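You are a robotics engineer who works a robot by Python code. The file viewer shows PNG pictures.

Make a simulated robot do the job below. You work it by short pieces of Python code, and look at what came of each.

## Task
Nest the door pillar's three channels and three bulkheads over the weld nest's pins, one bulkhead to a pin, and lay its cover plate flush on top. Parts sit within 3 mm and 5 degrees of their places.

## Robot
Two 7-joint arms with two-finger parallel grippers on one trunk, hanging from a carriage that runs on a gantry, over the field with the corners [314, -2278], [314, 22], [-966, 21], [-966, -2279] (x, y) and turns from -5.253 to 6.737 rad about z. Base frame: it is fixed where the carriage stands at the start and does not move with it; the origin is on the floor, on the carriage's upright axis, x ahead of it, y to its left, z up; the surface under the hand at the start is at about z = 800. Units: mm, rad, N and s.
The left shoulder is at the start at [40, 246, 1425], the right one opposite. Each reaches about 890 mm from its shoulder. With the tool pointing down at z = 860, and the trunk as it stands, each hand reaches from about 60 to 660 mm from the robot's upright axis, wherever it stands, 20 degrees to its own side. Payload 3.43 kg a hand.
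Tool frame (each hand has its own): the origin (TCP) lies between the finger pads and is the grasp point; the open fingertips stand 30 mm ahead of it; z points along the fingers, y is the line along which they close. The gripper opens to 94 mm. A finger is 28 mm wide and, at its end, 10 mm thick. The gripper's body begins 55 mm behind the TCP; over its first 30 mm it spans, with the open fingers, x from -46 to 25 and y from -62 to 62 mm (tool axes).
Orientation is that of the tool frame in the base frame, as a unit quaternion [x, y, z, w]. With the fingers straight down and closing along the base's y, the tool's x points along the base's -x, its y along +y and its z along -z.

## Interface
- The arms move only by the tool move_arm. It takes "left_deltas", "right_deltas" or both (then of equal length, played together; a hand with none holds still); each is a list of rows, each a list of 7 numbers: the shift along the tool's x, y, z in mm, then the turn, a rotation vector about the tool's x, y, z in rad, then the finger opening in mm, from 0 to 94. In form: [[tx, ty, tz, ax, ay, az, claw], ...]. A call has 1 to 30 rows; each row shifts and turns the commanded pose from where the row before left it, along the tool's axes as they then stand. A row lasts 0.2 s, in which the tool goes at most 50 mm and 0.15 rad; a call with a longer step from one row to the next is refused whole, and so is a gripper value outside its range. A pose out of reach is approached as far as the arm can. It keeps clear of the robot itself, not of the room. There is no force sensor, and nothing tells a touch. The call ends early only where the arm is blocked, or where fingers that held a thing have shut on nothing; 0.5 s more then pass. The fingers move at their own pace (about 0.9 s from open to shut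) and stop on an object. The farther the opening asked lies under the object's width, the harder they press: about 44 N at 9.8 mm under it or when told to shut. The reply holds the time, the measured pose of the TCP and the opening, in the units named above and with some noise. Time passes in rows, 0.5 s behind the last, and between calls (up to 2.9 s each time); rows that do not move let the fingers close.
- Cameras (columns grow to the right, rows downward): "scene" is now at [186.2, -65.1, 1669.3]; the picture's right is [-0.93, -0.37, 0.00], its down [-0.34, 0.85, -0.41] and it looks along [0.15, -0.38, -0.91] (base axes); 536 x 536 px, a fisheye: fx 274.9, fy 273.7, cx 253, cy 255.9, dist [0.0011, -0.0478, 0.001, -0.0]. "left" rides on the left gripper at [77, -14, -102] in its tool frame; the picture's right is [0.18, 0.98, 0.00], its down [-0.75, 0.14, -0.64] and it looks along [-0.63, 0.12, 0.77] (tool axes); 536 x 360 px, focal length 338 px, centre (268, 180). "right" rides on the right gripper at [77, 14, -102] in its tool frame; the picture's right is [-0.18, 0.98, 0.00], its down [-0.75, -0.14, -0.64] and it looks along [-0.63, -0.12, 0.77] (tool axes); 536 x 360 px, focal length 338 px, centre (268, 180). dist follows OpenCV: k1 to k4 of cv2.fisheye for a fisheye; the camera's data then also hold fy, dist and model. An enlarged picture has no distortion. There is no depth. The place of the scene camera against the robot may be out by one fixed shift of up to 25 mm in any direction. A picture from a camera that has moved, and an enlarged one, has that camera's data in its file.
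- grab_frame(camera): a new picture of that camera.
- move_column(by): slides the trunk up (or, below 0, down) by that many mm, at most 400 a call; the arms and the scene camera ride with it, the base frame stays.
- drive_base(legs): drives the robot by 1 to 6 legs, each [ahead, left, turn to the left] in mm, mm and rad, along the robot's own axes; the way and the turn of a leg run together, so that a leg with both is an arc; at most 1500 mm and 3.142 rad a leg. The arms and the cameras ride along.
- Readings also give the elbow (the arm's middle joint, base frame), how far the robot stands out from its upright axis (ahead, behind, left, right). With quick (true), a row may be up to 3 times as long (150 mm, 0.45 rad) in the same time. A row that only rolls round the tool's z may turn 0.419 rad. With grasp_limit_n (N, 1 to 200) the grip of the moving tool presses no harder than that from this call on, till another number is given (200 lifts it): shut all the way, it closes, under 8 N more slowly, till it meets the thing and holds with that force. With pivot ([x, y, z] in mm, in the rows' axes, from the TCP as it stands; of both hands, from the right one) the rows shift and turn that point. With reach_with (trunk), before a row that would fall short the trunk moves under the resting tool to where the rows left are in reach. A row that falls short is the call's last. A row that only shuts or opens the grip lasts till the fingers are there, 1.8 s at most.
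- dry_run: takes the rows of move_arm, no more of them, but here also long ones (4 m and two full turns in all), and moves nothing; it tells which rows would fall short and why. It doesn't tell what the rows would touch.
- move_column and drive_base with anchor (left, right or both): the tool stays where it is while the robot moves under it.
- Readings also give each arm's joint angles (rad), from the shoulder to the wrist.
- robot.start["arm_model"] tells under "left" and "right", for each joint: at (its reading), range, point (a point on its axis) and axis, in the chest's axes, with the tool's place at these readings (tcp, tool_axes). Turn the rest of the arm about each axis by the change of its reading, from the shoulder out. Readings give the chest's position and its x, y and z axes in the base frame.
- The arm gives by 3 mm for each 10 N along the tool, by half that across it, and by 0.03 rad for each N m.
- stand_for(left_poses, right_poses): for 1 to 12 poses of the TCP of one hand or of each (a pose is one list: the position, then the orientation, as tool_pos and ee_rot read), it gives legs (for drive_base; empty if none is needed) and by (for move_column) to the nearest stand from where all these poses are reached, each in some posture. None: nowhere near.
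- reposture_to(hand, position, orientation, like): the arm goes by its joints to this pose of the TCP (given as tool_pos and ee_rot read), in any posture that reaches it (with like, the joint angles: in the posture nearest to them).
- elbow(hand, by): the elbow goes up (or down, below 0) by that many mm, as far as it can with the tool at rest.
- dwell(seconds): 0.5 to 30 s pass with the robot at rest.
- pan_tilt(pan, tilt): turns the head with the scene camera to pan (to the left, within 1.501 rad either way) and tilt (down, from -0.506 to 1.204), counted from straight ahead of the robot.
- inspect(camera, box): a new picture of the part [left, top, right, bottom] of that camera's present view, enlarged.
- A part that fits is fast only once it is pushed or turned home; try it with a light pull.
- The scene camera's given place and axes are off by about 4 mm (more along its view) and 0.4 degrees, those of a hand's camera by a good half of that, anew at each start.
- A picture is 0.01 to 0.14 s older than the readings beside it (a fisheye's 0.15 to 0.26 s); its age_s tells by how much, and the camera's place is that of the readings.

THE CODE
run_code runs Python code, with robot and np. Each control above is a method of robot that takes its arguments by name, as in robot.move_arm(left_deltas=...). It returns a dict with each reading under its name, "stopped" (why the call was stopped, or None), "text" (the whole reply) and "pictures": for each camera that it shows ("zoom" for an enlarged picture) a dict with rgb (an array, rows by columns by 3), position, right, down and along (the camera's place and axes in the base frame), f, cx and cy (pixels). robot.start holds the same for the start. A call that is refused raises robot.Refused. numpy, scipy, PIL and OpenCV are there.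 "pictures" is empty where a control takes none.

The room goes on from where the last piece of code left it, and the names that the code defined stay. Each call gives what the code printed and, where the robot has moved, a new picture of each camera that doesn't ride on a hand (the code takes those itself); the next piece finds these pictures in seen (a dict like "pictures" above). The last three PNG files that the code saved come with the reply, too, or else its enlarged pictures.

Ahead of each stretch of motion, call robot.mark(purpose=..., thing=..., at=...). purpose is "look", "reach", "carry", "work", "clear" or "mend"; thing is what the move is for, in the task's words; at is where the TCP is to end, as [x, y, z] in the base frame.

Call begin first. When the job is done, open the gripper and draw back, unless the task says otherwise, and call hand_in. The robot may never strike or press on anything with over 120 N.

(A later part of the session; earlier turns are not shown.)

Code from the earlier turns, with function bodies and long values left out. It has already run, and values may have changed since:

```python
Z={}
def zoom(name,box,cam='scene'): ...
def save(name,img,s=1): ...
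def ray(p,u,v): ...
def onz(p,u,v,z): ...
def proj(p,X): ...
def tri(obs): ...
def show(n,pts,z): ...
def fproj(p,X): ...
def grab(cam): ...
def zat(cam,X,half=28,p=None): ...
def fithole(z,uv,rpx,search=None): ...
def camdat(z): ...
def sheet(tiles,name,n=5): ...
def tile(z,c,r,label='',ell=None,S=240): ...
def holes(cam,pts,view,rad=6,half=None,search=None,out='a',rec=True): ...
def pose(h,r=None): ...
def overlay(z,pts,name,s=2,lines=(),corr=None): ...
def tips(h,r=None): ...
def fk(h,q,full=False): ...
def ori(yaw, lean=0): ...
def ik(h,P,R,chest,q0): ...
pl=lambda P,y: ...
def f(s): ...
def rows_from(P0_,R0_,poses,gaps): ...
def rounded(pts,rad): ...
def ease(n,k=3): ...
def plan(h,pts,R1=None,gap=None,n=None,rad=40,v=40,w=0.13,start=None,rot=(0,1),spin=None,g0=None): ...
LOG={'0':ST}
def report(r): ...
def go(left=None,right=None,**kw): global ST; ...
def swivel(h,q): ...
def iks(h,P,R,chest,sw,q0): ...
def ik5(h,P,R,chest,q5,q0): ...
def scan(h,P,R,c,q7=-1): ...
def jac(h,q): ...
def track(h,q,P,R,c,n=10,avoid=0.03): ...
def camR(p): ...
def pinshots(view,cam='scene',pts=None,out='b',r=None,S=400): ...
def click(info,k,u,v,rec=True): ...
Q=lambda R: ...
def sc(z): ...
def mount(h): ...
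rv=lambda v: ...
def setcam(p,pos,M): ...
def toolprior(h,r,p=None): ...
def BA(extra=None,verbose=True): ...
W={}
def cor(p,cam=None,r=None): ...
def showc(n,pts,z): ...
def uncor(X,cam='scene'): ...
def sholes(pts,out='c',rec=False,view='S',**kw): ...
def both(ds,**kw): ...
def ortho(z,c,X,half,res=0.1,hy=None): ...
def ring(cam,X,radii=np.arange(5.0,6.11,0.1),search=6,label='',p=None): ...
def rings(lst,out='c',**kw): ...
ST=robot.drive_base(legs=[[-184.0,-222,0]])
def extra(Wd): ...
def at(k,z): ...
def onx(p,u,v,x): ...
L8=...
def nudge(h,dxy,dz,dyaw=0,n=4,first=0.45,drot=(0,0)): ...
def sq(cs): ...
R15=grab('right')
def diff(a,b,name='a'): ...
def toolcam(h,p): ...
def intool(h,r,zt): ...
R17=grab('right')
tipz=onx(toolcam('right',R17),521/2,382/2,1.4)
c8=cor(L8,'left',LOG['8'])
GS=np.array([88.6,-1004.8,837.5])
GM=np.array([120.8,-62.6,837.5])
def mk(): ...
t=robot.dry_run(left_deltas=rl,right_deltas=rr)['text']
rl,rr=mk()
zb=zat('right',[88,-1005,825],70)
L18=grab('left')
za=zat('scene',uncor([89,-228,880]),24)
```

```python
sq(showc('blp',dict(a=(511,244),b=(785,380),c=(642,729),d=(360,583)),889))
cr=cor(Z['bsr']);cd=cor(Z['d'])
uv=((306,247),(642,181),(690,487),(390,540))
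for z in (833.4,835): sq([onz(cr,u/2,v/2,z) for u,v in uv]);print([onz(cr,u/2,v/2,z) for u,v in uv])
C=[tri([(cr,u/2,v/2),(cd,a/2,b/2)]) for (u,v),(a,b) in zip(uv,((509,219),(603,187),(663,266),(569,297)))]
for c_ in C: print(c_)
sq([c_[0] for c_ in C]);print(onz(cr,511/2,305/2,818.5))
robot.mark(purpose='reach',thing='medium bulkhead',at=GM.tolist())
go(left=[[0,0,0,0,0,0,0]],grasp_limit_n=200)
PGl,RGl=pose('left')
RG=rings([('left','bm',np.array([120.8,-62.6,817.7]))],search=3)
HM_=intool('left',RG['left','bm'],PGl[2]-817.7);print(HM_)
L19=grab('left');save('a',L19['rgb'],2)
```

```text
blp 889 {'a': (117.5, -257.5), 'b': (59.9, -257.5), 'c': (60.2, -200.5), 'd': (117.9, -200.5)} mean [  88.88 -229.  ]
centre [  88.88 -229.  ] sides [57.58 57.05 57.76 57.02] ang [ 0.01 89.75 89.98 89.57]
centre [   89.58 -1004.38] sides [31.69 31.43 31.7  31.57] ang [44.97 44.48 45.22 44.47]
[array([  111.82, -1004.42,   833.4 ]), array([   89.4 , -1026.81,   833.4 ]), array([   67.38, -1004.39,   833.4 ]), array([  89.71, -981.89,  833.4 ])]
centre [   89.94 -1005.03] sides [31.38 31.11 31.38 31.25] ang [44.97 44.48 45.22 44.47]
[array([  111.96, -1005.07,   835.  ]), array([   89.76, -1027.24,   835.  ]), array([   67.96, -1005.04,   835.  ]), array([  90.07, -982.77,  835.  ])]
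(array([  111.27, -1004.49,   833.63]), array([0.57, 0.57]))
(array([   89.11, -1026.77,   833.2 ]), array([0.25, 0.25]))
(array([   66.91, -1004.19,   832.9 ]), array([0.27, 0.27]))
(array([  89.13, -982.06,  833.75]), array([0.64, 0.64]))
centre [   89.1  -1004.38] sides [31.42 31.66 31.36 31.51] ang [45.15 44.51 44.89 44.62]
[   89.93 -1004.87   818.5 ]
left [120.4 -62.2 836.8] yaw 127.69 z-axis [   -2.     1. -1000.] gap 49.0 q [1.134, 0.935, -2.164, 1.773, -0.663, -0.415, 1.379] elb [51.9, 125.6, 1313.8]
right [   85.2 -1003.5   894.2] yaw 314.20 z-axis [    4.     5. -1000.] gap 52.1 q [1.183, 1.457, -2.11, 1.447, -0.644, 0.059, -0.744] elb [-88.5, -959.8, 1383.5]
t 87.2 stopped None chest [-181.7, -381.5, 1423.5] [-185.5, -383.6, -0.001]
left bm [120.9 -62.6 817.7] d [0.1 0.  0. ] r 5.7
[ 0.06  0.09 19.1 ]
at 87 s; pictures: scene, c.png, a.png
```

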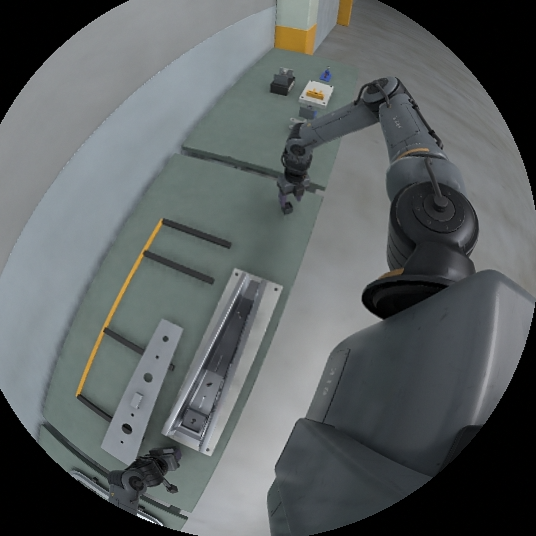

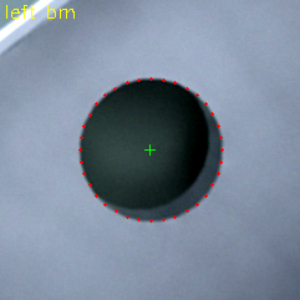

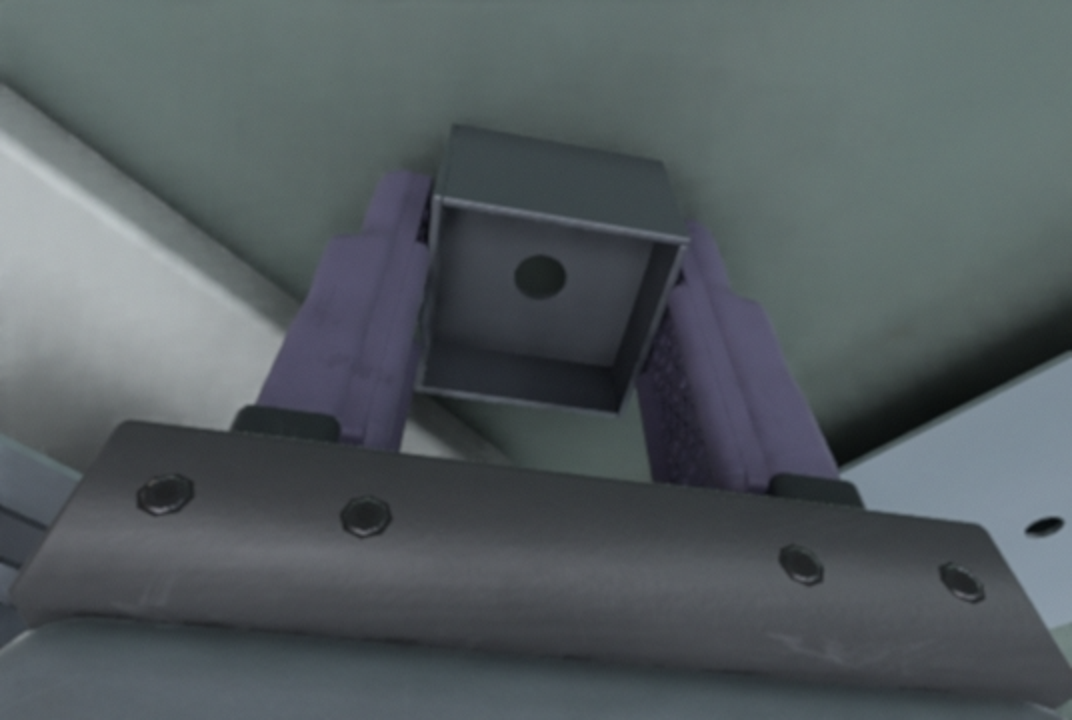

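```python
P,R=pose('left')
za=zat('left',P+R@[0,-23,8],70);save('a',za['rgb'],2)
zb=zat('left',P+R@[0,23,8],70);save('b',zb['rgb'],2)
```

```text
at 87 s; pictures: a.png, b.png
```

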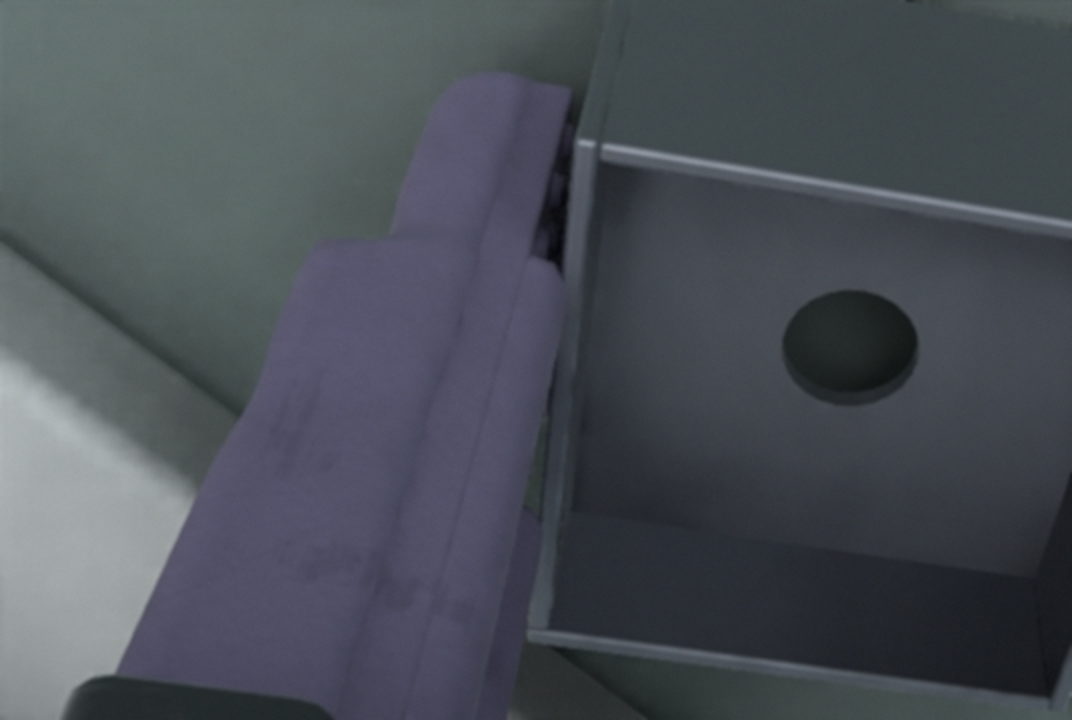

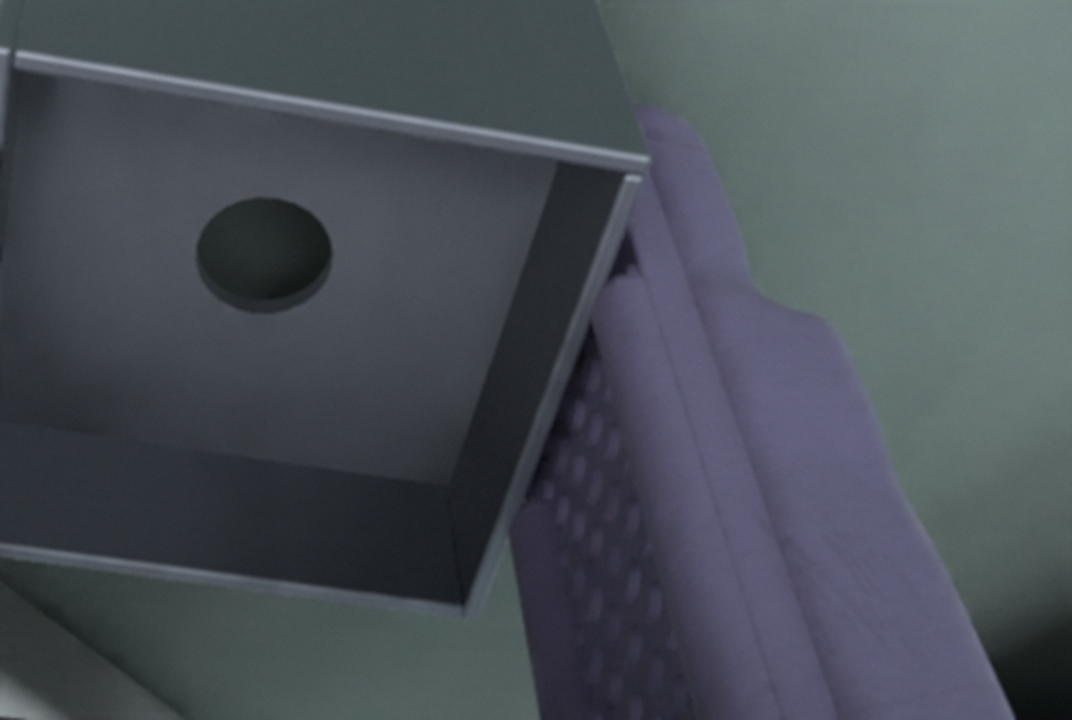

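```python
robot.mark(purpose='mend',thing='medium bulkhead',at=(GM+[0,0,4]).tolist())
go(left=[[0,0,0,0,0,0,55],[0,0,-4,0,0,0,55],[0,0,0,0,0,0,55],[0,0,0,0,0,0,0]])
PGl,RGl=pose('left')
RG=rings([('left','bm',np.array([120.8,-62.6,817.7]))],search=3)
HM_=intool('left',RG['left','bm'],PGl[2]-817.7);print(HM_)
L19=grab('left');save('a',L19['rgb'],2)
Rt=ori(180);TG=at('p2',913.5)-Rt@HM_
rl=plan('left',[np.r_[PGl[:2],974],np.r_[TG[:2],974],TG],Rt,v=26,rad=[45,18],rot=(0.15,0.85))
print(robot.dry_run(left_deltas=rl+[[0,0,20,0,0,0,0]]*2)['text'],len(rl))
```

```text
left [120.8 -63.7 840.2] yaw 127.90 z-axis [   -1.    -2. -1000.] gap 45.0 q [1.141, 0.944, -2.162, 1.785, -0.67, -0.419, 1.382] elb [50.2, 124.3, 1318.2]
right [   85.2 -1003.5   894.2] yaw 314.20 z-axis [    4.     5. -1000.] gap 52.1 q [1.183, 1.457, -2.11, 1.447, -0.644, 0.059, -0.744] elb [-88.5, -959.8, 1383.5]
t 89.4 stopped None chest [-181.7, -381.5, 1423.5] [-185.5, -383.6, -0.001]
left bm [120.6 -63.2 817.7] d [-0.2 -0.6  0. ] r 5.7
[ 0.17  0.04 22.5 ]
left hand would fall short: row 15, 16, 17 (row 15: joint 5, 7 at its end (1 is at the shoulder); short by 11.0 mm and 0.035 rad; another posture of the arm reaches the last pose; with reach_with the robot looks for a place from which the rows are in reach) 20
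at 89 s; pictures: scene, c.png, a.png
```

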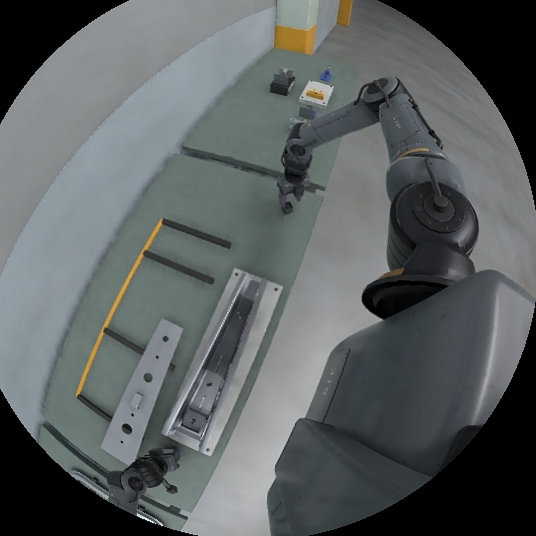

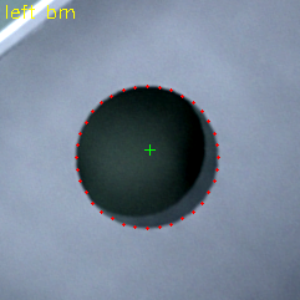

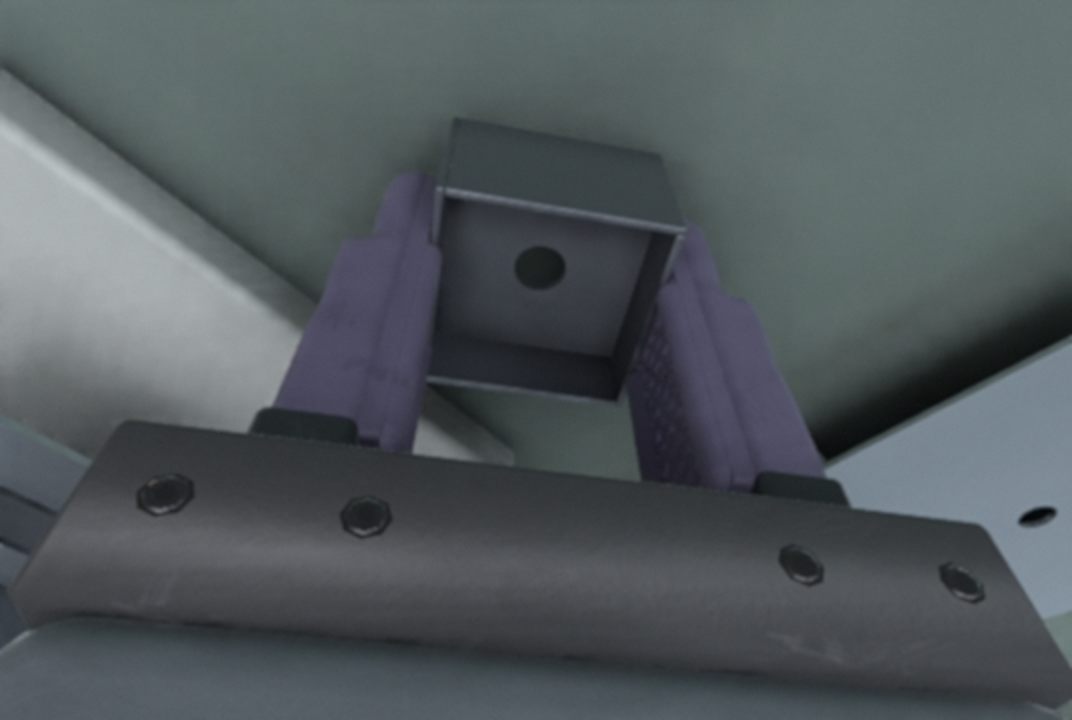

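```python
Rt=ori(0);TG=at('p2',913.5)-Rt@HM_
rl=plan('left',[np.r_[PGl[:2],974],np.r_[TG[:2],974],TG],Rt,v=26,w=0.14,rad=[45,18],rot=(0.08,0.88),spin=-127.9)
t=robot.dry_run(left_deltas=rl+[[0,0,20,0,0,0,0]]*2)['text'];print(t,len(rl))
if t.startswith('every'):
    robot.mark(purpose='carry',thing='medium bulkhead',at=[TG[0],TG[1],896])
    go(left=rl)
    P,R=pose('left');print('hole by readings',P+R@HM_,'pin',W['p2'])
    RG=rings([('left','bm',at('p2',P[2]-HM_[2]))],search=4)
    L20=grab('left');L20['cam']='left';overlay(L20,[W['p2'],W['p3']],'a',corr=cor)
    za=zat('scene',uncor([89,-348,920]),30);save('b',za['rgb'],2)
```

```text
every row is in reach 23
left [  88.  -346.5  937.3] yaw 359.77 z-axis [    0.    -0. -1000.] gap 45.0 q [1.311, 0.171, -2.093, 1.927, -1.117, -0.433, 0.152] elb [182.4, -102.3, 1321.0]
right [   85.1 -1003.4   894.2] yaw 314.20 z-axis [    4.     5. -1000.] gap 52.1 q [1.183, 1.456, -2.11, 1.445, -0.641, 0.061, -0.742] elb [-90.1, -958.0, 1384.7]
t 94.3 stopped None chest [-182.2, -379.9, 1424.8] [-185.5, -383.6, -0.001]
hole by readings [  88.17 -346.54  914.8 ] pin [  89.18 -348.55  910.85]
left bm [  88.58 -346.65  914.8 ] d [-0.6  1.9  0. ] r 5.7
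at 94 s; pictures: scene, c.png, a.png, b.png
```

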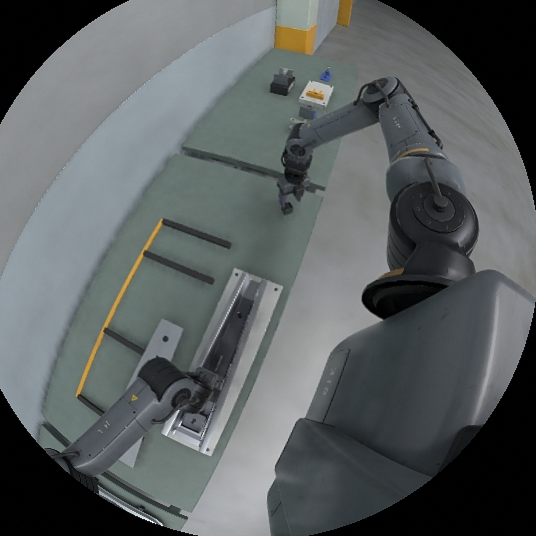

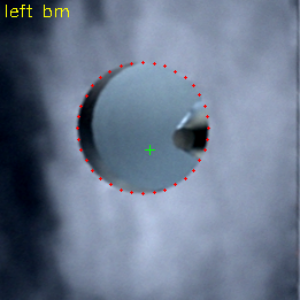

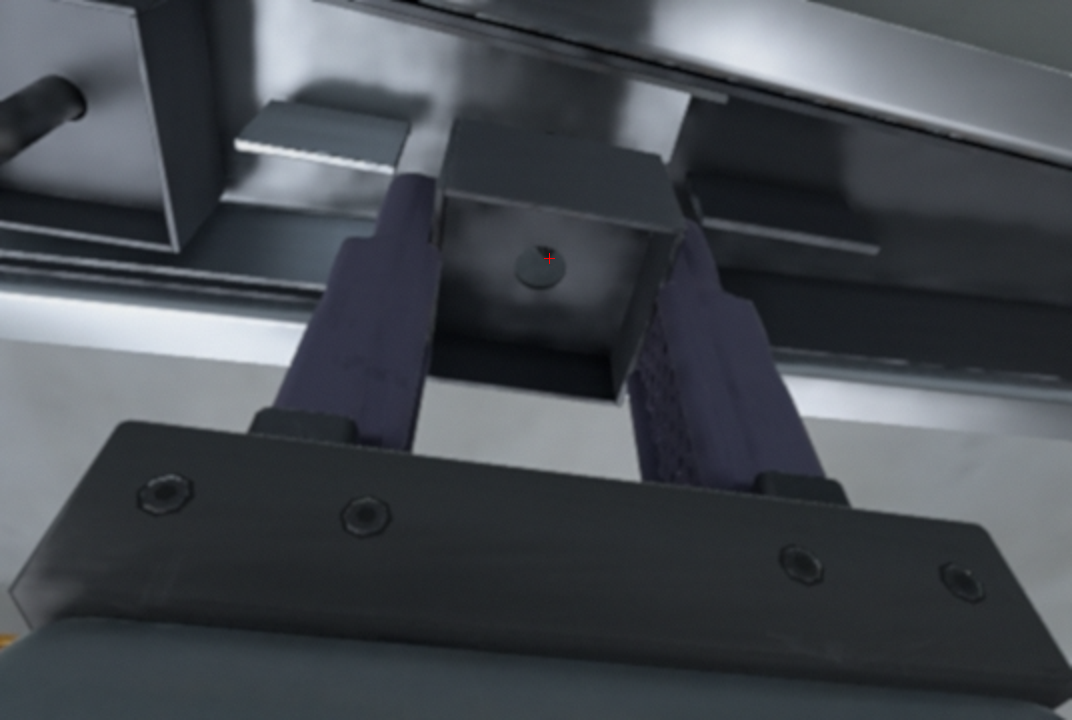

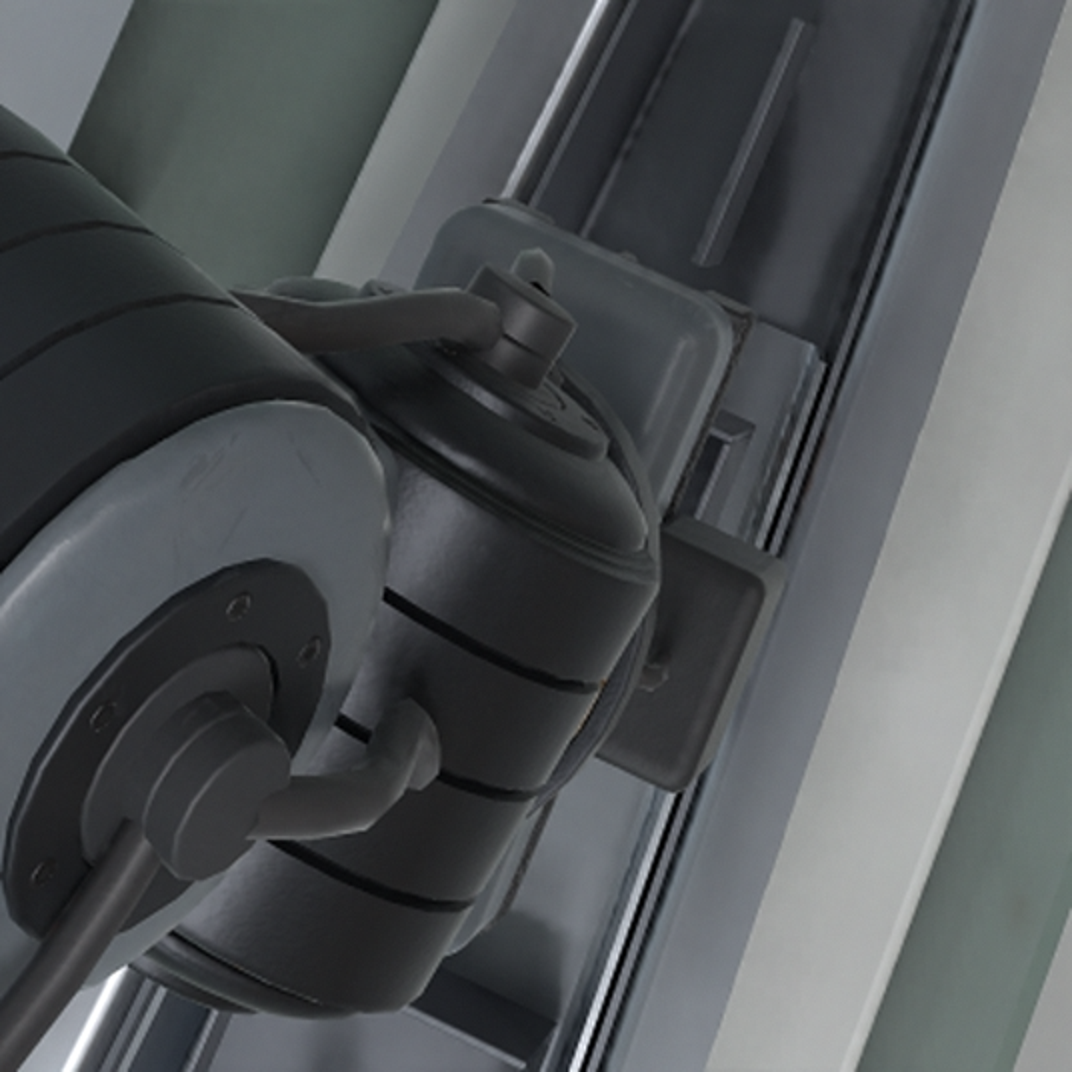

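```python
go(left=nudge('left',[0.9,-1.3],895.8-937.3,0.002,n=9,first=0.1))
L21=grab('left');diff(L21,L19);save('b',L21['rgb'],2)
save('c',zat('scene',uncor([279,-190,840]),30)['rgb'],2)
cf=cor(Z['f'])
for z in (840,845,850): showc('f',dict(a=(591,400),b=(697,441),c=(602,668),d=(496,625)),z)
showc('b',dict(cc1=(813,142),cc2=(909,176),cc3=(450,855),cc4=(646,949)),821)
```

```text
left [  88.8 -349.1  895.6] yaw 359.77 z-axis [    0.    -0. -1000.] gap 45.0 q [1.248, 0.147, -2.154, 1.813, -1.023, -0.457, 0.063] elb [173.8, -112.0, 1298.9]
right [   85.3 -1003.5   894.3] yaw 314.20 z-axis [    4.     5. -1000.] gap 52.1 q [1.183, 1.456, -2.11, 1.445, -0.641, 0.061, -0.742] elb [-90.1, -958.0, 1384.7]
t 96.4 stopped None chest [-182.1, -379.9, 1424.9] [-185.5, -383.6, -0.001]
f 840 {'a': (291.4, -213.2), 'b': (267.9, -213.6), 'c': (267.9, -164.3), 'd': (291.0, -164.1)} mean [ 279.57 -188.77]
f 845 {'a': (290.7, -212.2), 'b': (267.4, -212.6), 'c': (267.3, -163.6), 'd': (290.4, -163.4)} mean [ 278.95 -187.96]
f 850 {'a': (290.0, -211.3), 'b': (266.8, -211.7), 'c': (266.8, -163.0), 'd': (289.7, -162.7)} mean [ 278.33 -187.16]
b 821 {'cc1': (318.5, -468.0), 'cc2': (240.0, -468.3), 'cc3': (344.8, 70.9), 'cc4': (213.1, 71.1)} mean [ 279.1  -198.56]
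at 96 s; pictures: scene, a.png, b.png, c.png
```

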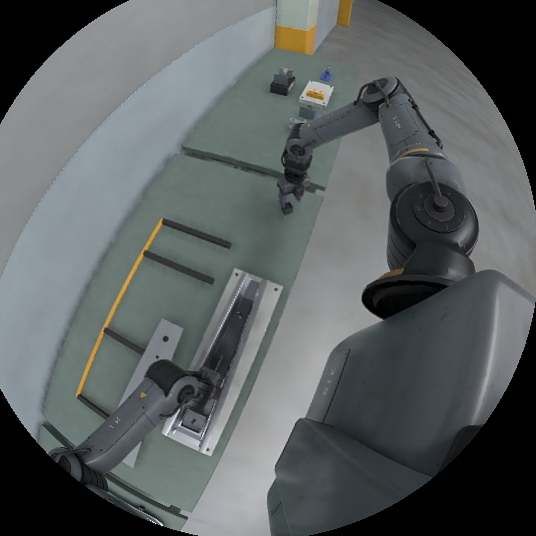

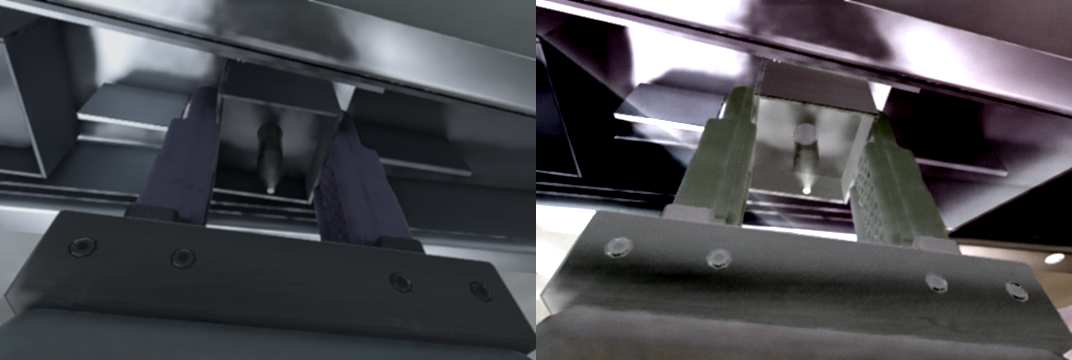

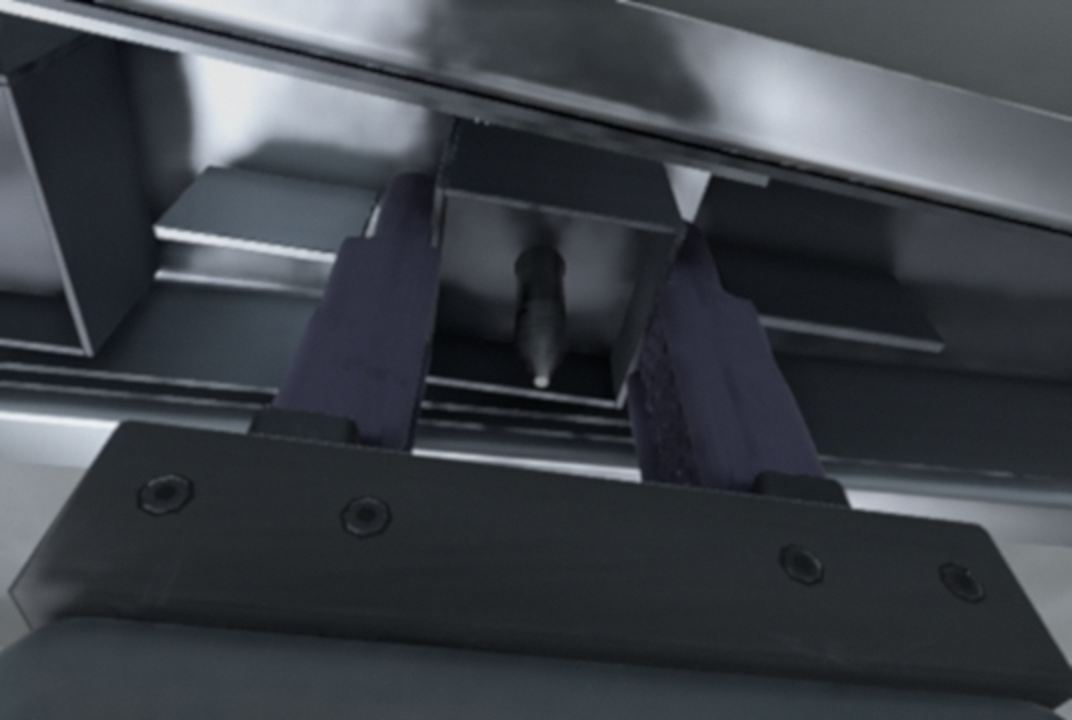

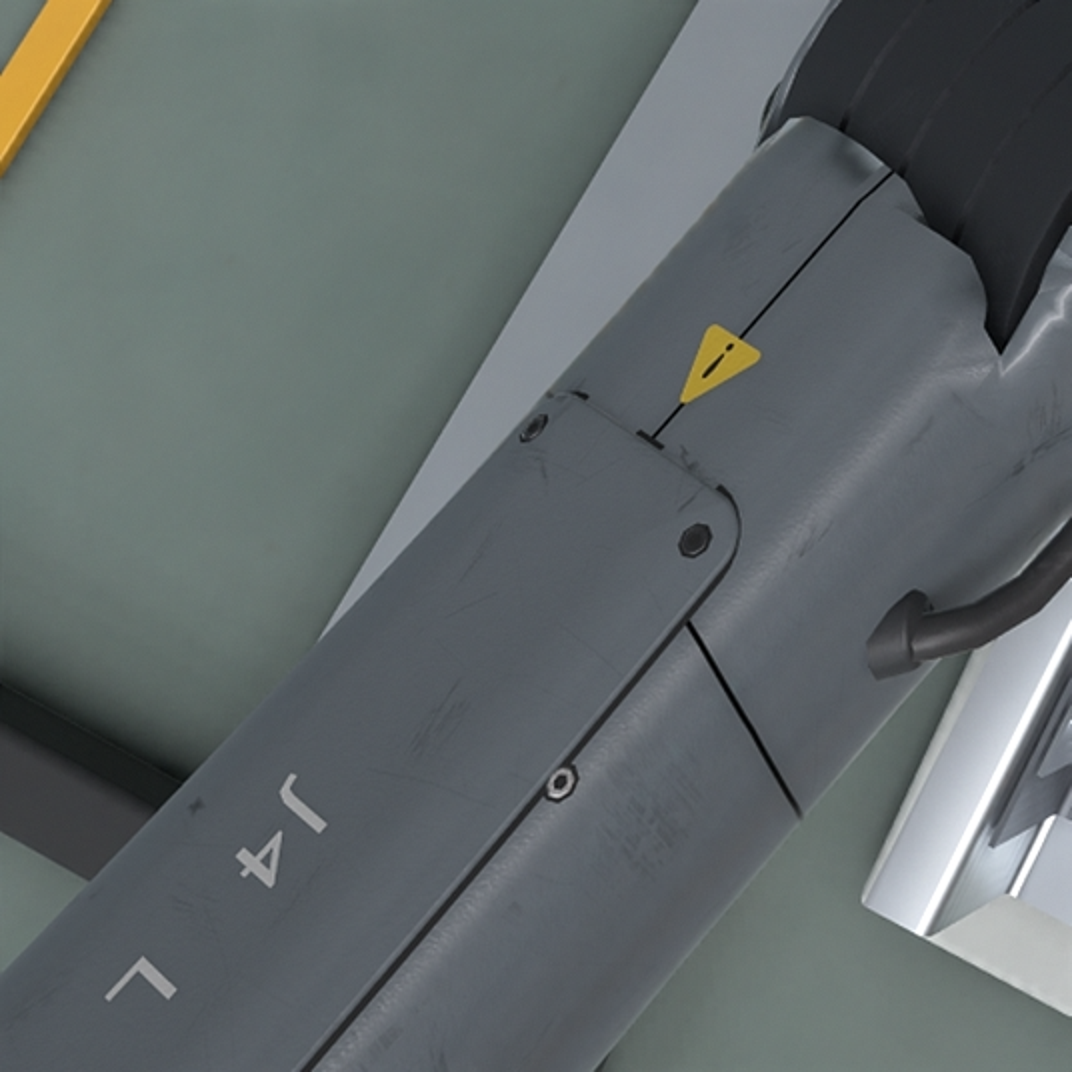

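```python
tipz=onx(toolcam('left',L21),542/2,381/2,0.2);print('tip in tool',tipz,'-> TCP z',910.8+tipz[2])
GS=np.array([89.3,-1004.4,840.5]);GC=np.array([279.3,-180,855.])
def mk():
    P,R=pose('left')
    rl=plan('left',[P+[0,0,78],GC+[0,0,115],GC+[0,0,65]],ori(90),46,v=36,rad=[22,35],rot=(0.17,0.97))
    for r_ in rl[:5]: r_[6]=51
    rr=plan('right',[GS+[0,0,28],GS],ori(314.8),50,n=8,rad=10,rot=(0,0.5));rr=[[0,0,0,0,0,0,52]]*(len(rl)-8)+rr
    return rl,rr
rl,rr=mk();t=robot.dry_run(left_deltas=rl,right_deltas=rr)['text'];print(t,len(rl))
if t.startswith('every'):
    robot.mark(purpose='clear',thing='medium bulkhead',at=(pose('left')[0]+[0,0,78]).tolist())
    go(left=[[0,0,0,0,0,0,51]])
    rl,rr=mk()
    robot.mark(purpose='reach',thing='small bulkhead',at=GS.tolist())
    go(rl,rr)
    L22=grab('left');R22=grab('right');save('a',L22['rgb'],2);save('b',R22['rgb'],2)
    za=zat('scene',uncor([279,-188,835]),24);Z['hd']=za;zb=zat('scene',uncor([89,-348,880]),24);Z['bmp']=zb;save('c',np.hstack([za['rgb'],zb['rgb']]),1.5)
```

```text
tip in tool [  0.2    0.21 -14.27] -> TCP z 896.5302368446374
every row is in reach 18
left [  88.7 -349.1  895.5] yaw 359.77 z-axis [    0.    -0. -1000.] gap 51.3 q [1.248, 0.147, -2.152, 1.813, -1.023, -0.457, 0.063] elb [173.8, -112.0, 1298.9]
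right [   85.2 -1003.4   894.1] yaw 314.20 z-axis [    4.     5. -1000.] gap 52.1 q [1.182, 1.456, -2.11, 1.445, -0.641, 0.061, -0.742] elb [-90.1, -958.0, 1384.7]
t 97.1 stopped None chest [-182.2, -379.8, 1424.8] [-185.5, -383.6, -0.001]
left [ 279.7 -179.9  920.9] yaw 90.00 z-axis [    3.     0. -1000.] gap 46.2 q [1.279, 0.583, -1.911, 1.515, -1.054, -0.215, 0.92] elb [140.5, 26.1, 1328.2]
right [   88.4 -1004.8   840.6] yaw 314.72 z-axis [   -3.     3. -1000.] gap 49.3 q [1.04, 1.297, -2.133, 1.274, -0.499, 0.127, -0.686] elb [-49.8, -945.7, 1352.0]
t 101.2 stopped None chest [-181.5, -380.7, 1424.4] [-185.5, -383.6, -0.001]
at 101 s; pictures: scene, a.png, b.png, c.png
```

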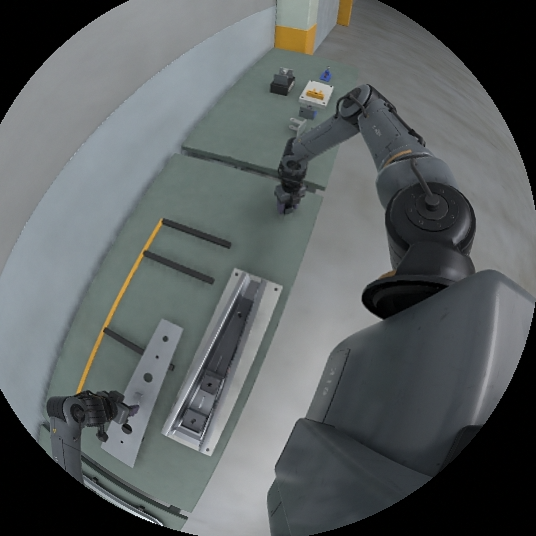

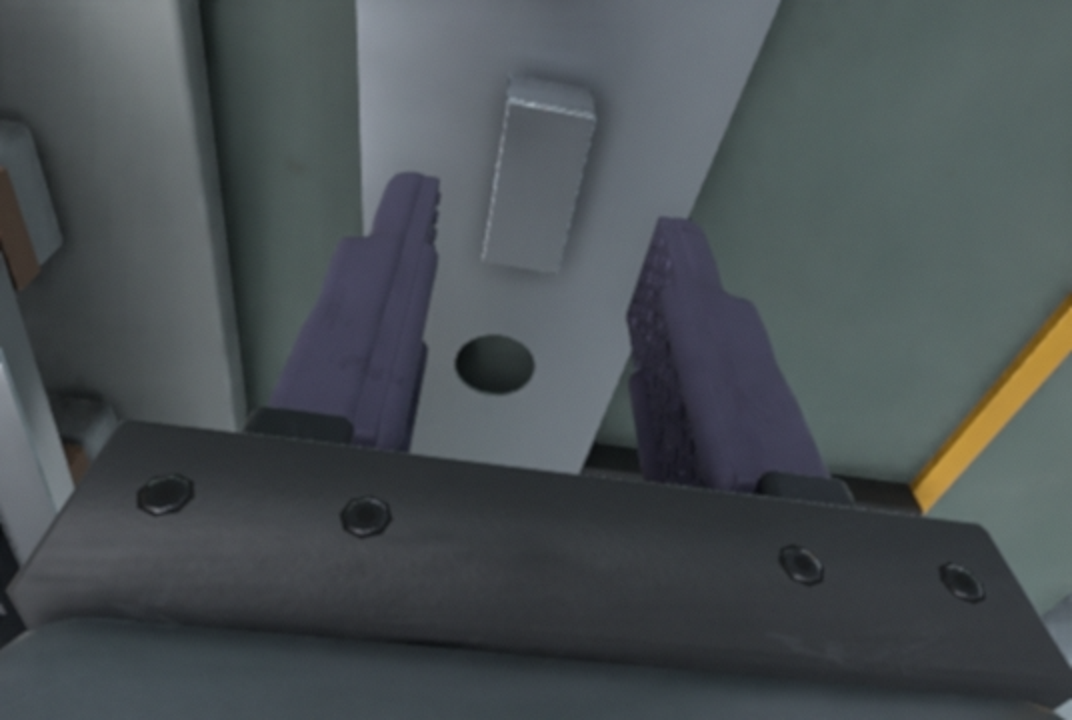

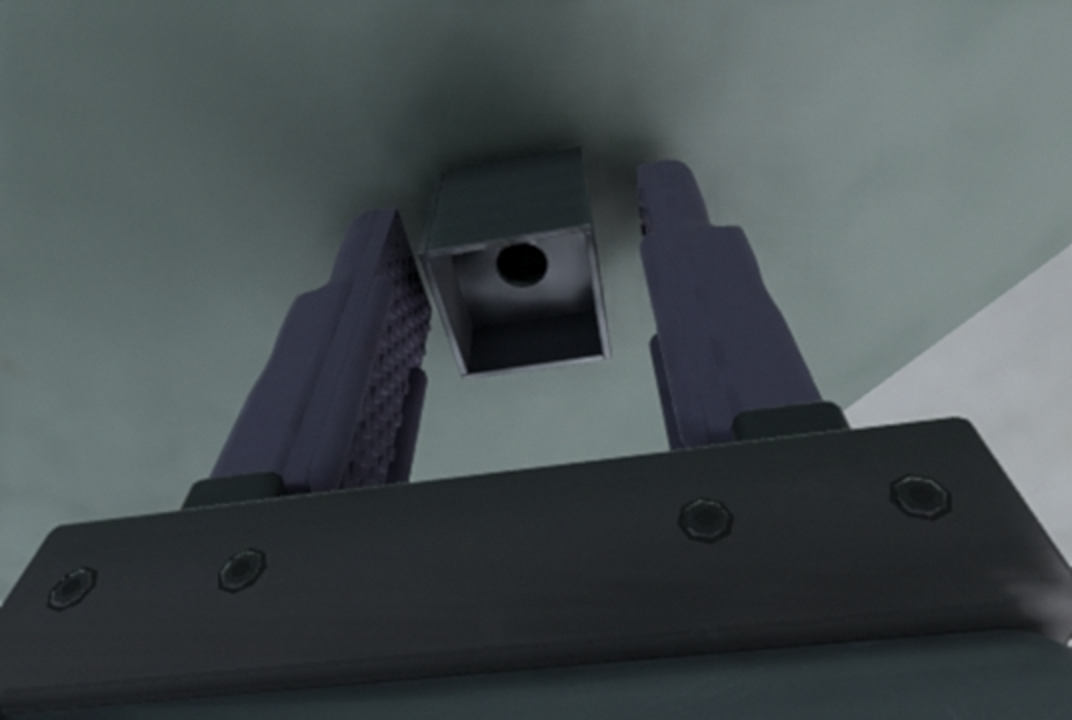

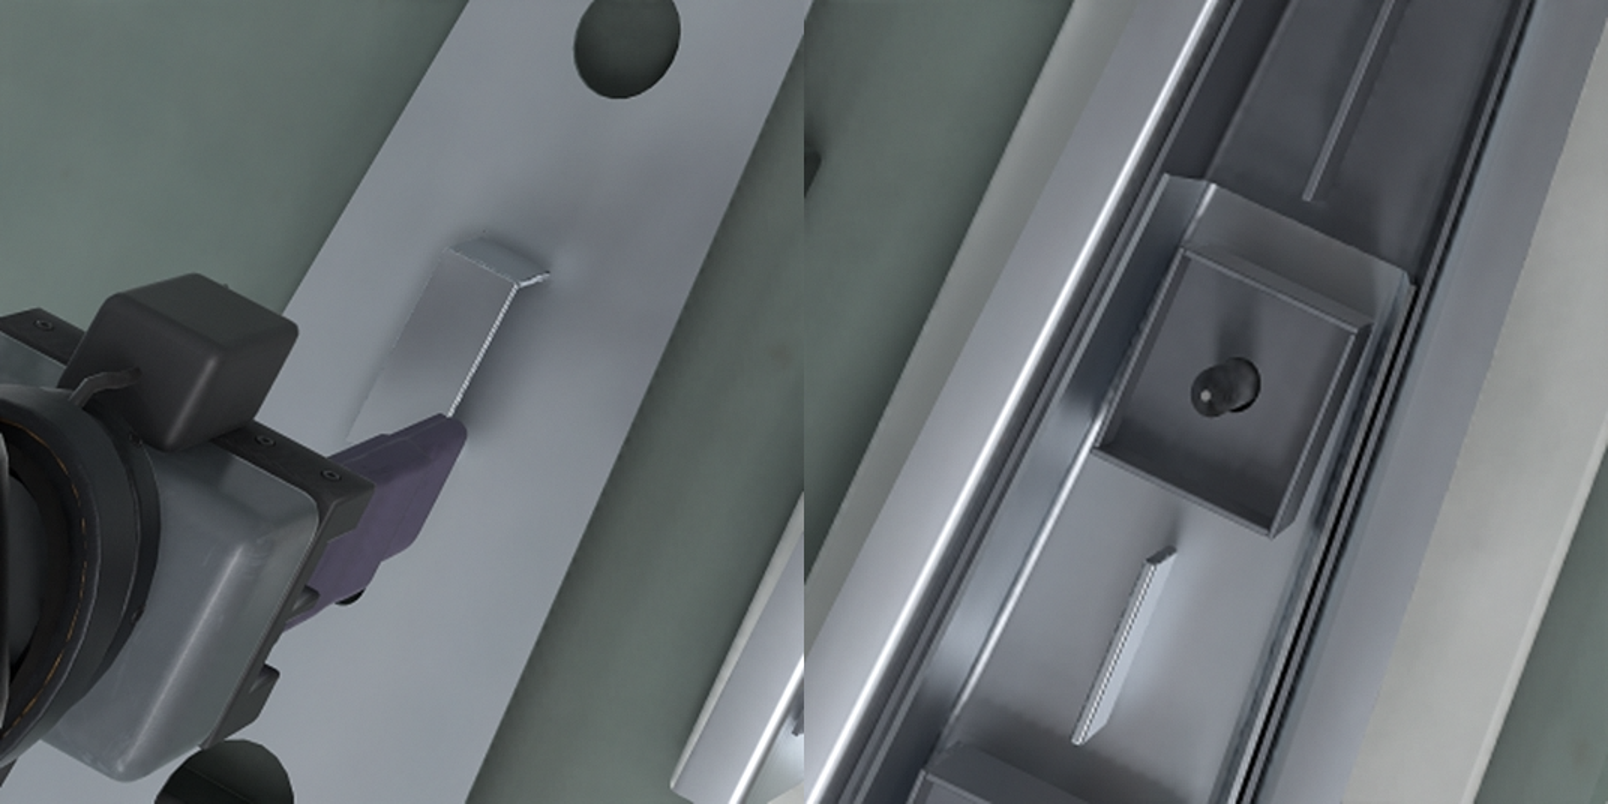

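```python
go(right=[[0,0,0,0,0,0,0]])
PG,RGm=pose('right')
RG=rings([('right','bs',np.array([89.3,-1004.4,817.7]))],search=3,radii=np.arange(5.5,5.9,0.1))
HS_=intool('right',RG['right','bs'],PG[2]-817.7);print(HS_)
R23=grab('right')
Rt=ori(360);TG=at('p1',913.5)-Rt@HS_
rr=plan('right',[np.r_[PG[:2]+[0,15],970],np.r_[TG[:2],972],TG],Rt,v=30,rad=[90,18],rot=(0.1,0.88))
t=robot.dry_run(right_deltas=rr+[[0,0,20,0,0,0,0]]*2)['text'];print(t,len(rr))
if t.startswith('every') and 29.5<ST['right_finger_gap']<32.5 and np.abs(HS_[:2]).max()<2.5:
    robot.mark(purpose='carry',thing='small bulkhead',at=[TG[0],TG[1],895])
    go(right=rr)
    P,R=pose('right');print('hole by readings',P+R@HS_,'pin',W['p1'])
    RG=rings([('right','bs',at('p1',P[2]-HS_[2]))],search=4,radii=np.arange(5.5,5.9,0.1))
    R24=zat('right',W['p1'],90);overlay(R24,[W['p1']],'a',corr=cor)
    za=zat('scene',uncor([89,-569,920]),30);save('b',za['rgb'],2)
```

```text
left [ 279.4 -179.8  920.6] yaw 90.00 z-axis [    3.     0. -1000.] gap 46.2 q [1.279, 0.583, -1.911, 1.515, -1.054, -0.215, 0.92] elb [140.5, 26.1, 1328.2]
right [   88.3 -1004.8   840.8] yaw 314.72 z-axis [   -3.     3. -1000.] gap 31.0 q [1.042, 1.297, -2.131, 1.274, -0.499, 0.126, -0.686] elb [-53.1, -947.3, 1350.2]
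t 102.1 stopped None chest [-181.6, -380.7, 1424.4] [-185.5, -383.6, -0.001]
right bs [   88.1 -1004.6   817.7] d [-1.2 -0.2  0. ] r 5.6
[-1.31 -0.09 23.1 ]
every row is in reach 21
left [ 279.5 -179.8  920.7] yaw 90.00 z-axis [    3.     0. -1000.] gap 46.2 q [1.278, 0.581, -1.911, 1.511, -1.052, -0.216, 0.918] elb [140.5, 26.1, 1328.2]
right [  90.3 -568.6  933.6] yaw 0.00 z-axis [    0.    -2. -1000.] gap 31.0 q [1.182, 0.738, -1.976, 2.11, -1.117, -0.581, -0.278] elb [101.1, -833.1, 1310.7]
t 106.8 stopped None chest [-181.2, -380.9, 1425.2] [-185.5, -383.6, -0.001]
hole by readings [  88.99 -568.56  910.5 ] pin [  89.29 -568.81  910.84]
right bs [  89.19 -568.91  910.5 ] d [-0.1 -0.1  0. ] r 5.7
at 107 s; pictures: scene, c.png, a.png, b.png
```

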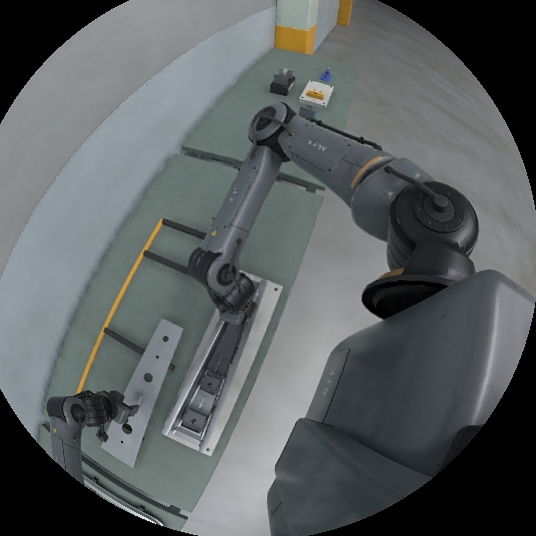

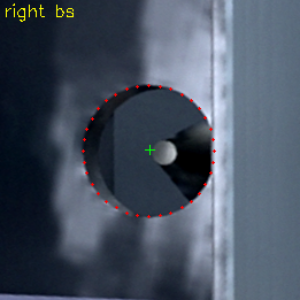

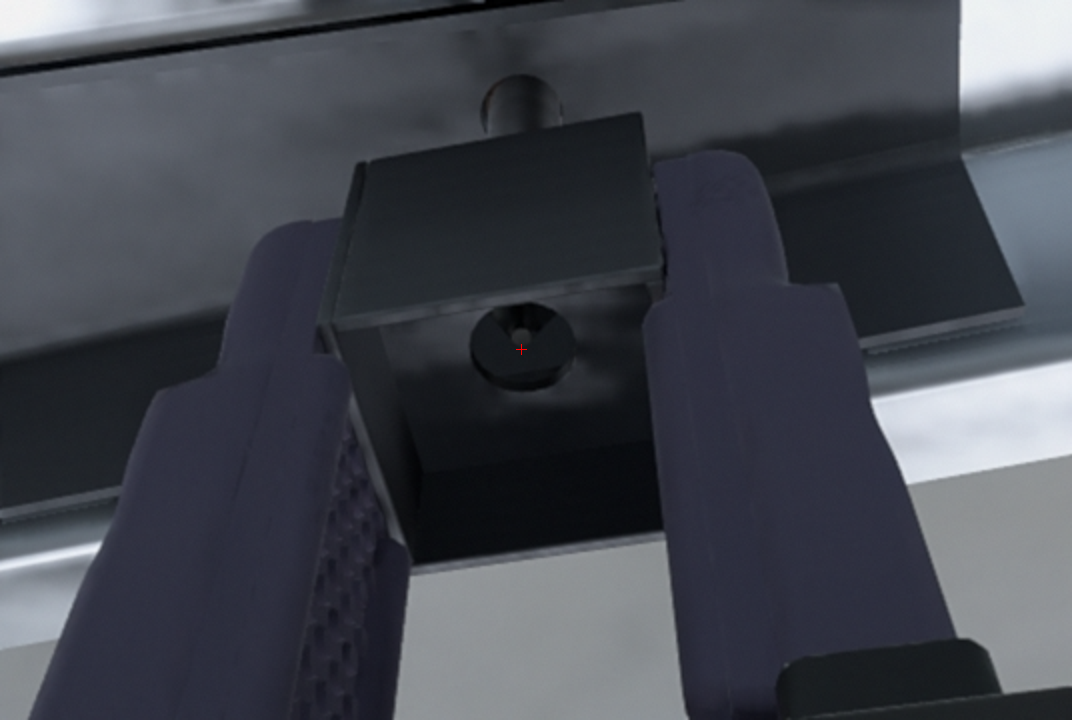

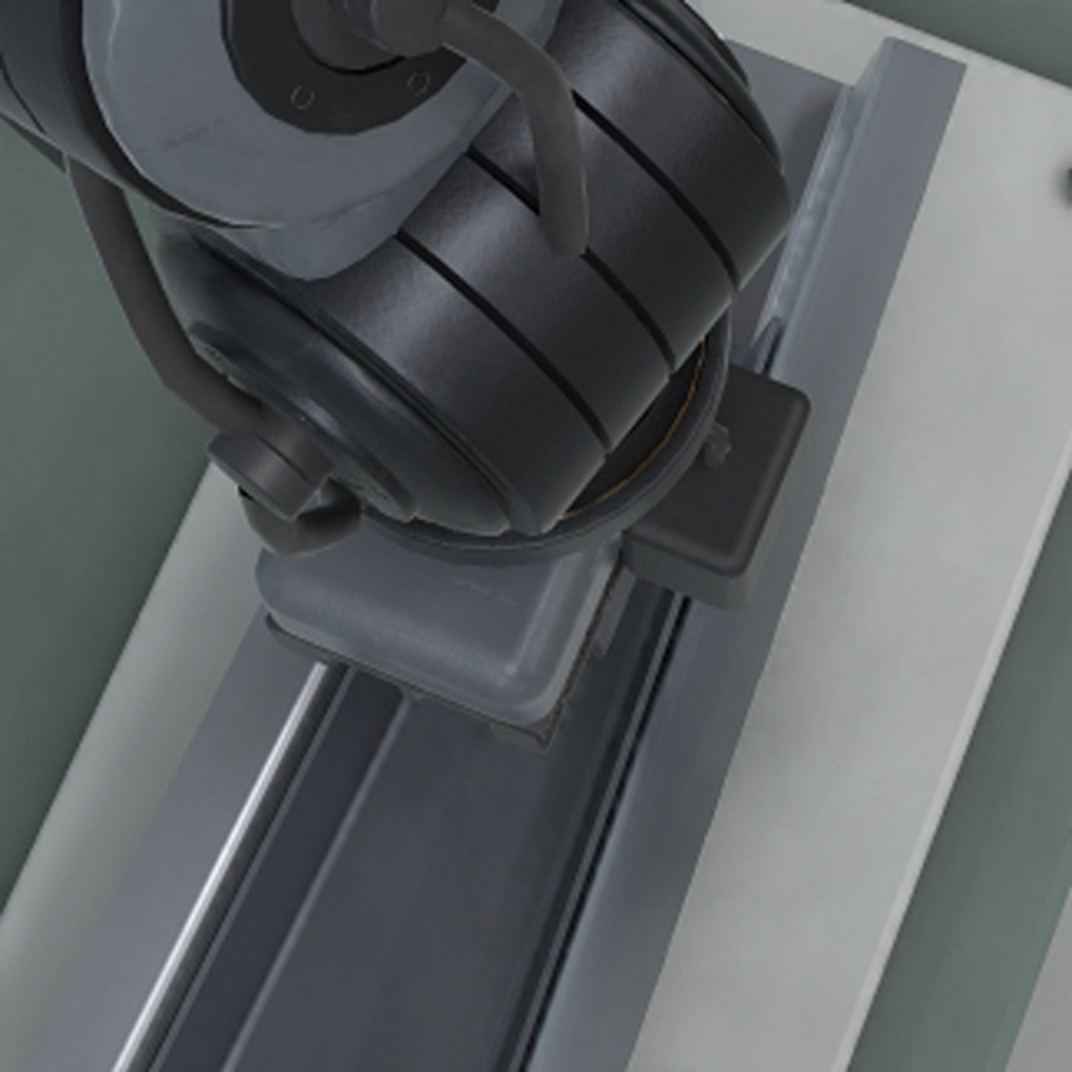

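```python
go(right=nudge('right',[0.3,0],-39.8,0,n=8,first=0.1))
R25=grab('right');diff(R25,R23);save('b',R25['rgb'],2)
c22=cor(L22,'left')
for (u,v),(a,b) in zip(((507,97),(597,117),(558,273),(482,261)),((602,668),(496,625),(591,400),(697,441))): print(tri([(c22,u/2,v/2),(cor(Z['f']),a/2,b/2)]))
print(tri([(c22,482/2,261/2),(cor(Z['f']),697/2,441/2),(cor(Z['hd']),517/1.5,286/1.5)]))
```

```text
left [ 279.5 -179.7  920.7] yaw 90.00 z-axis [    3.     0. -1000.] gap 46.2 q [1.279, 0.583, -1.911, 1.513, -1.054, -0.216, 0.92] elb [140.5, 26.1, 1328.2]
right [  90.7 -568.6  894.1] yaw 0.11 z-axis [    0.    -2. -1000.] gap 31.0 q [1.122, 0.71, -2.016, 2.0, -1.0, -0.604, -0.384] elb [96.7, -827.7, 1291.3]
t 108.7 stopped None chest [-182.1, -381.8, 1424.4] [-185.5, -383.6, -0.001]
(array([ 268.16, -164.4 ,  839.83]), array([0.26, 0.26]))
(array([ 291.23, -163.15,  846.25]), array([1.05, 1.05]))
(array([ 291.26, -211.88,  846.72]), array([0.76, 0.76]))
(array([ 267.93, -212.71,  845.2 ]), array([0.6, 0.6]))
(array([ 267.75, -212.71,  844.97]), array([0.81, 0.39, 0.42]))
at 109 s; pictures: scene, a.png, b.png
```

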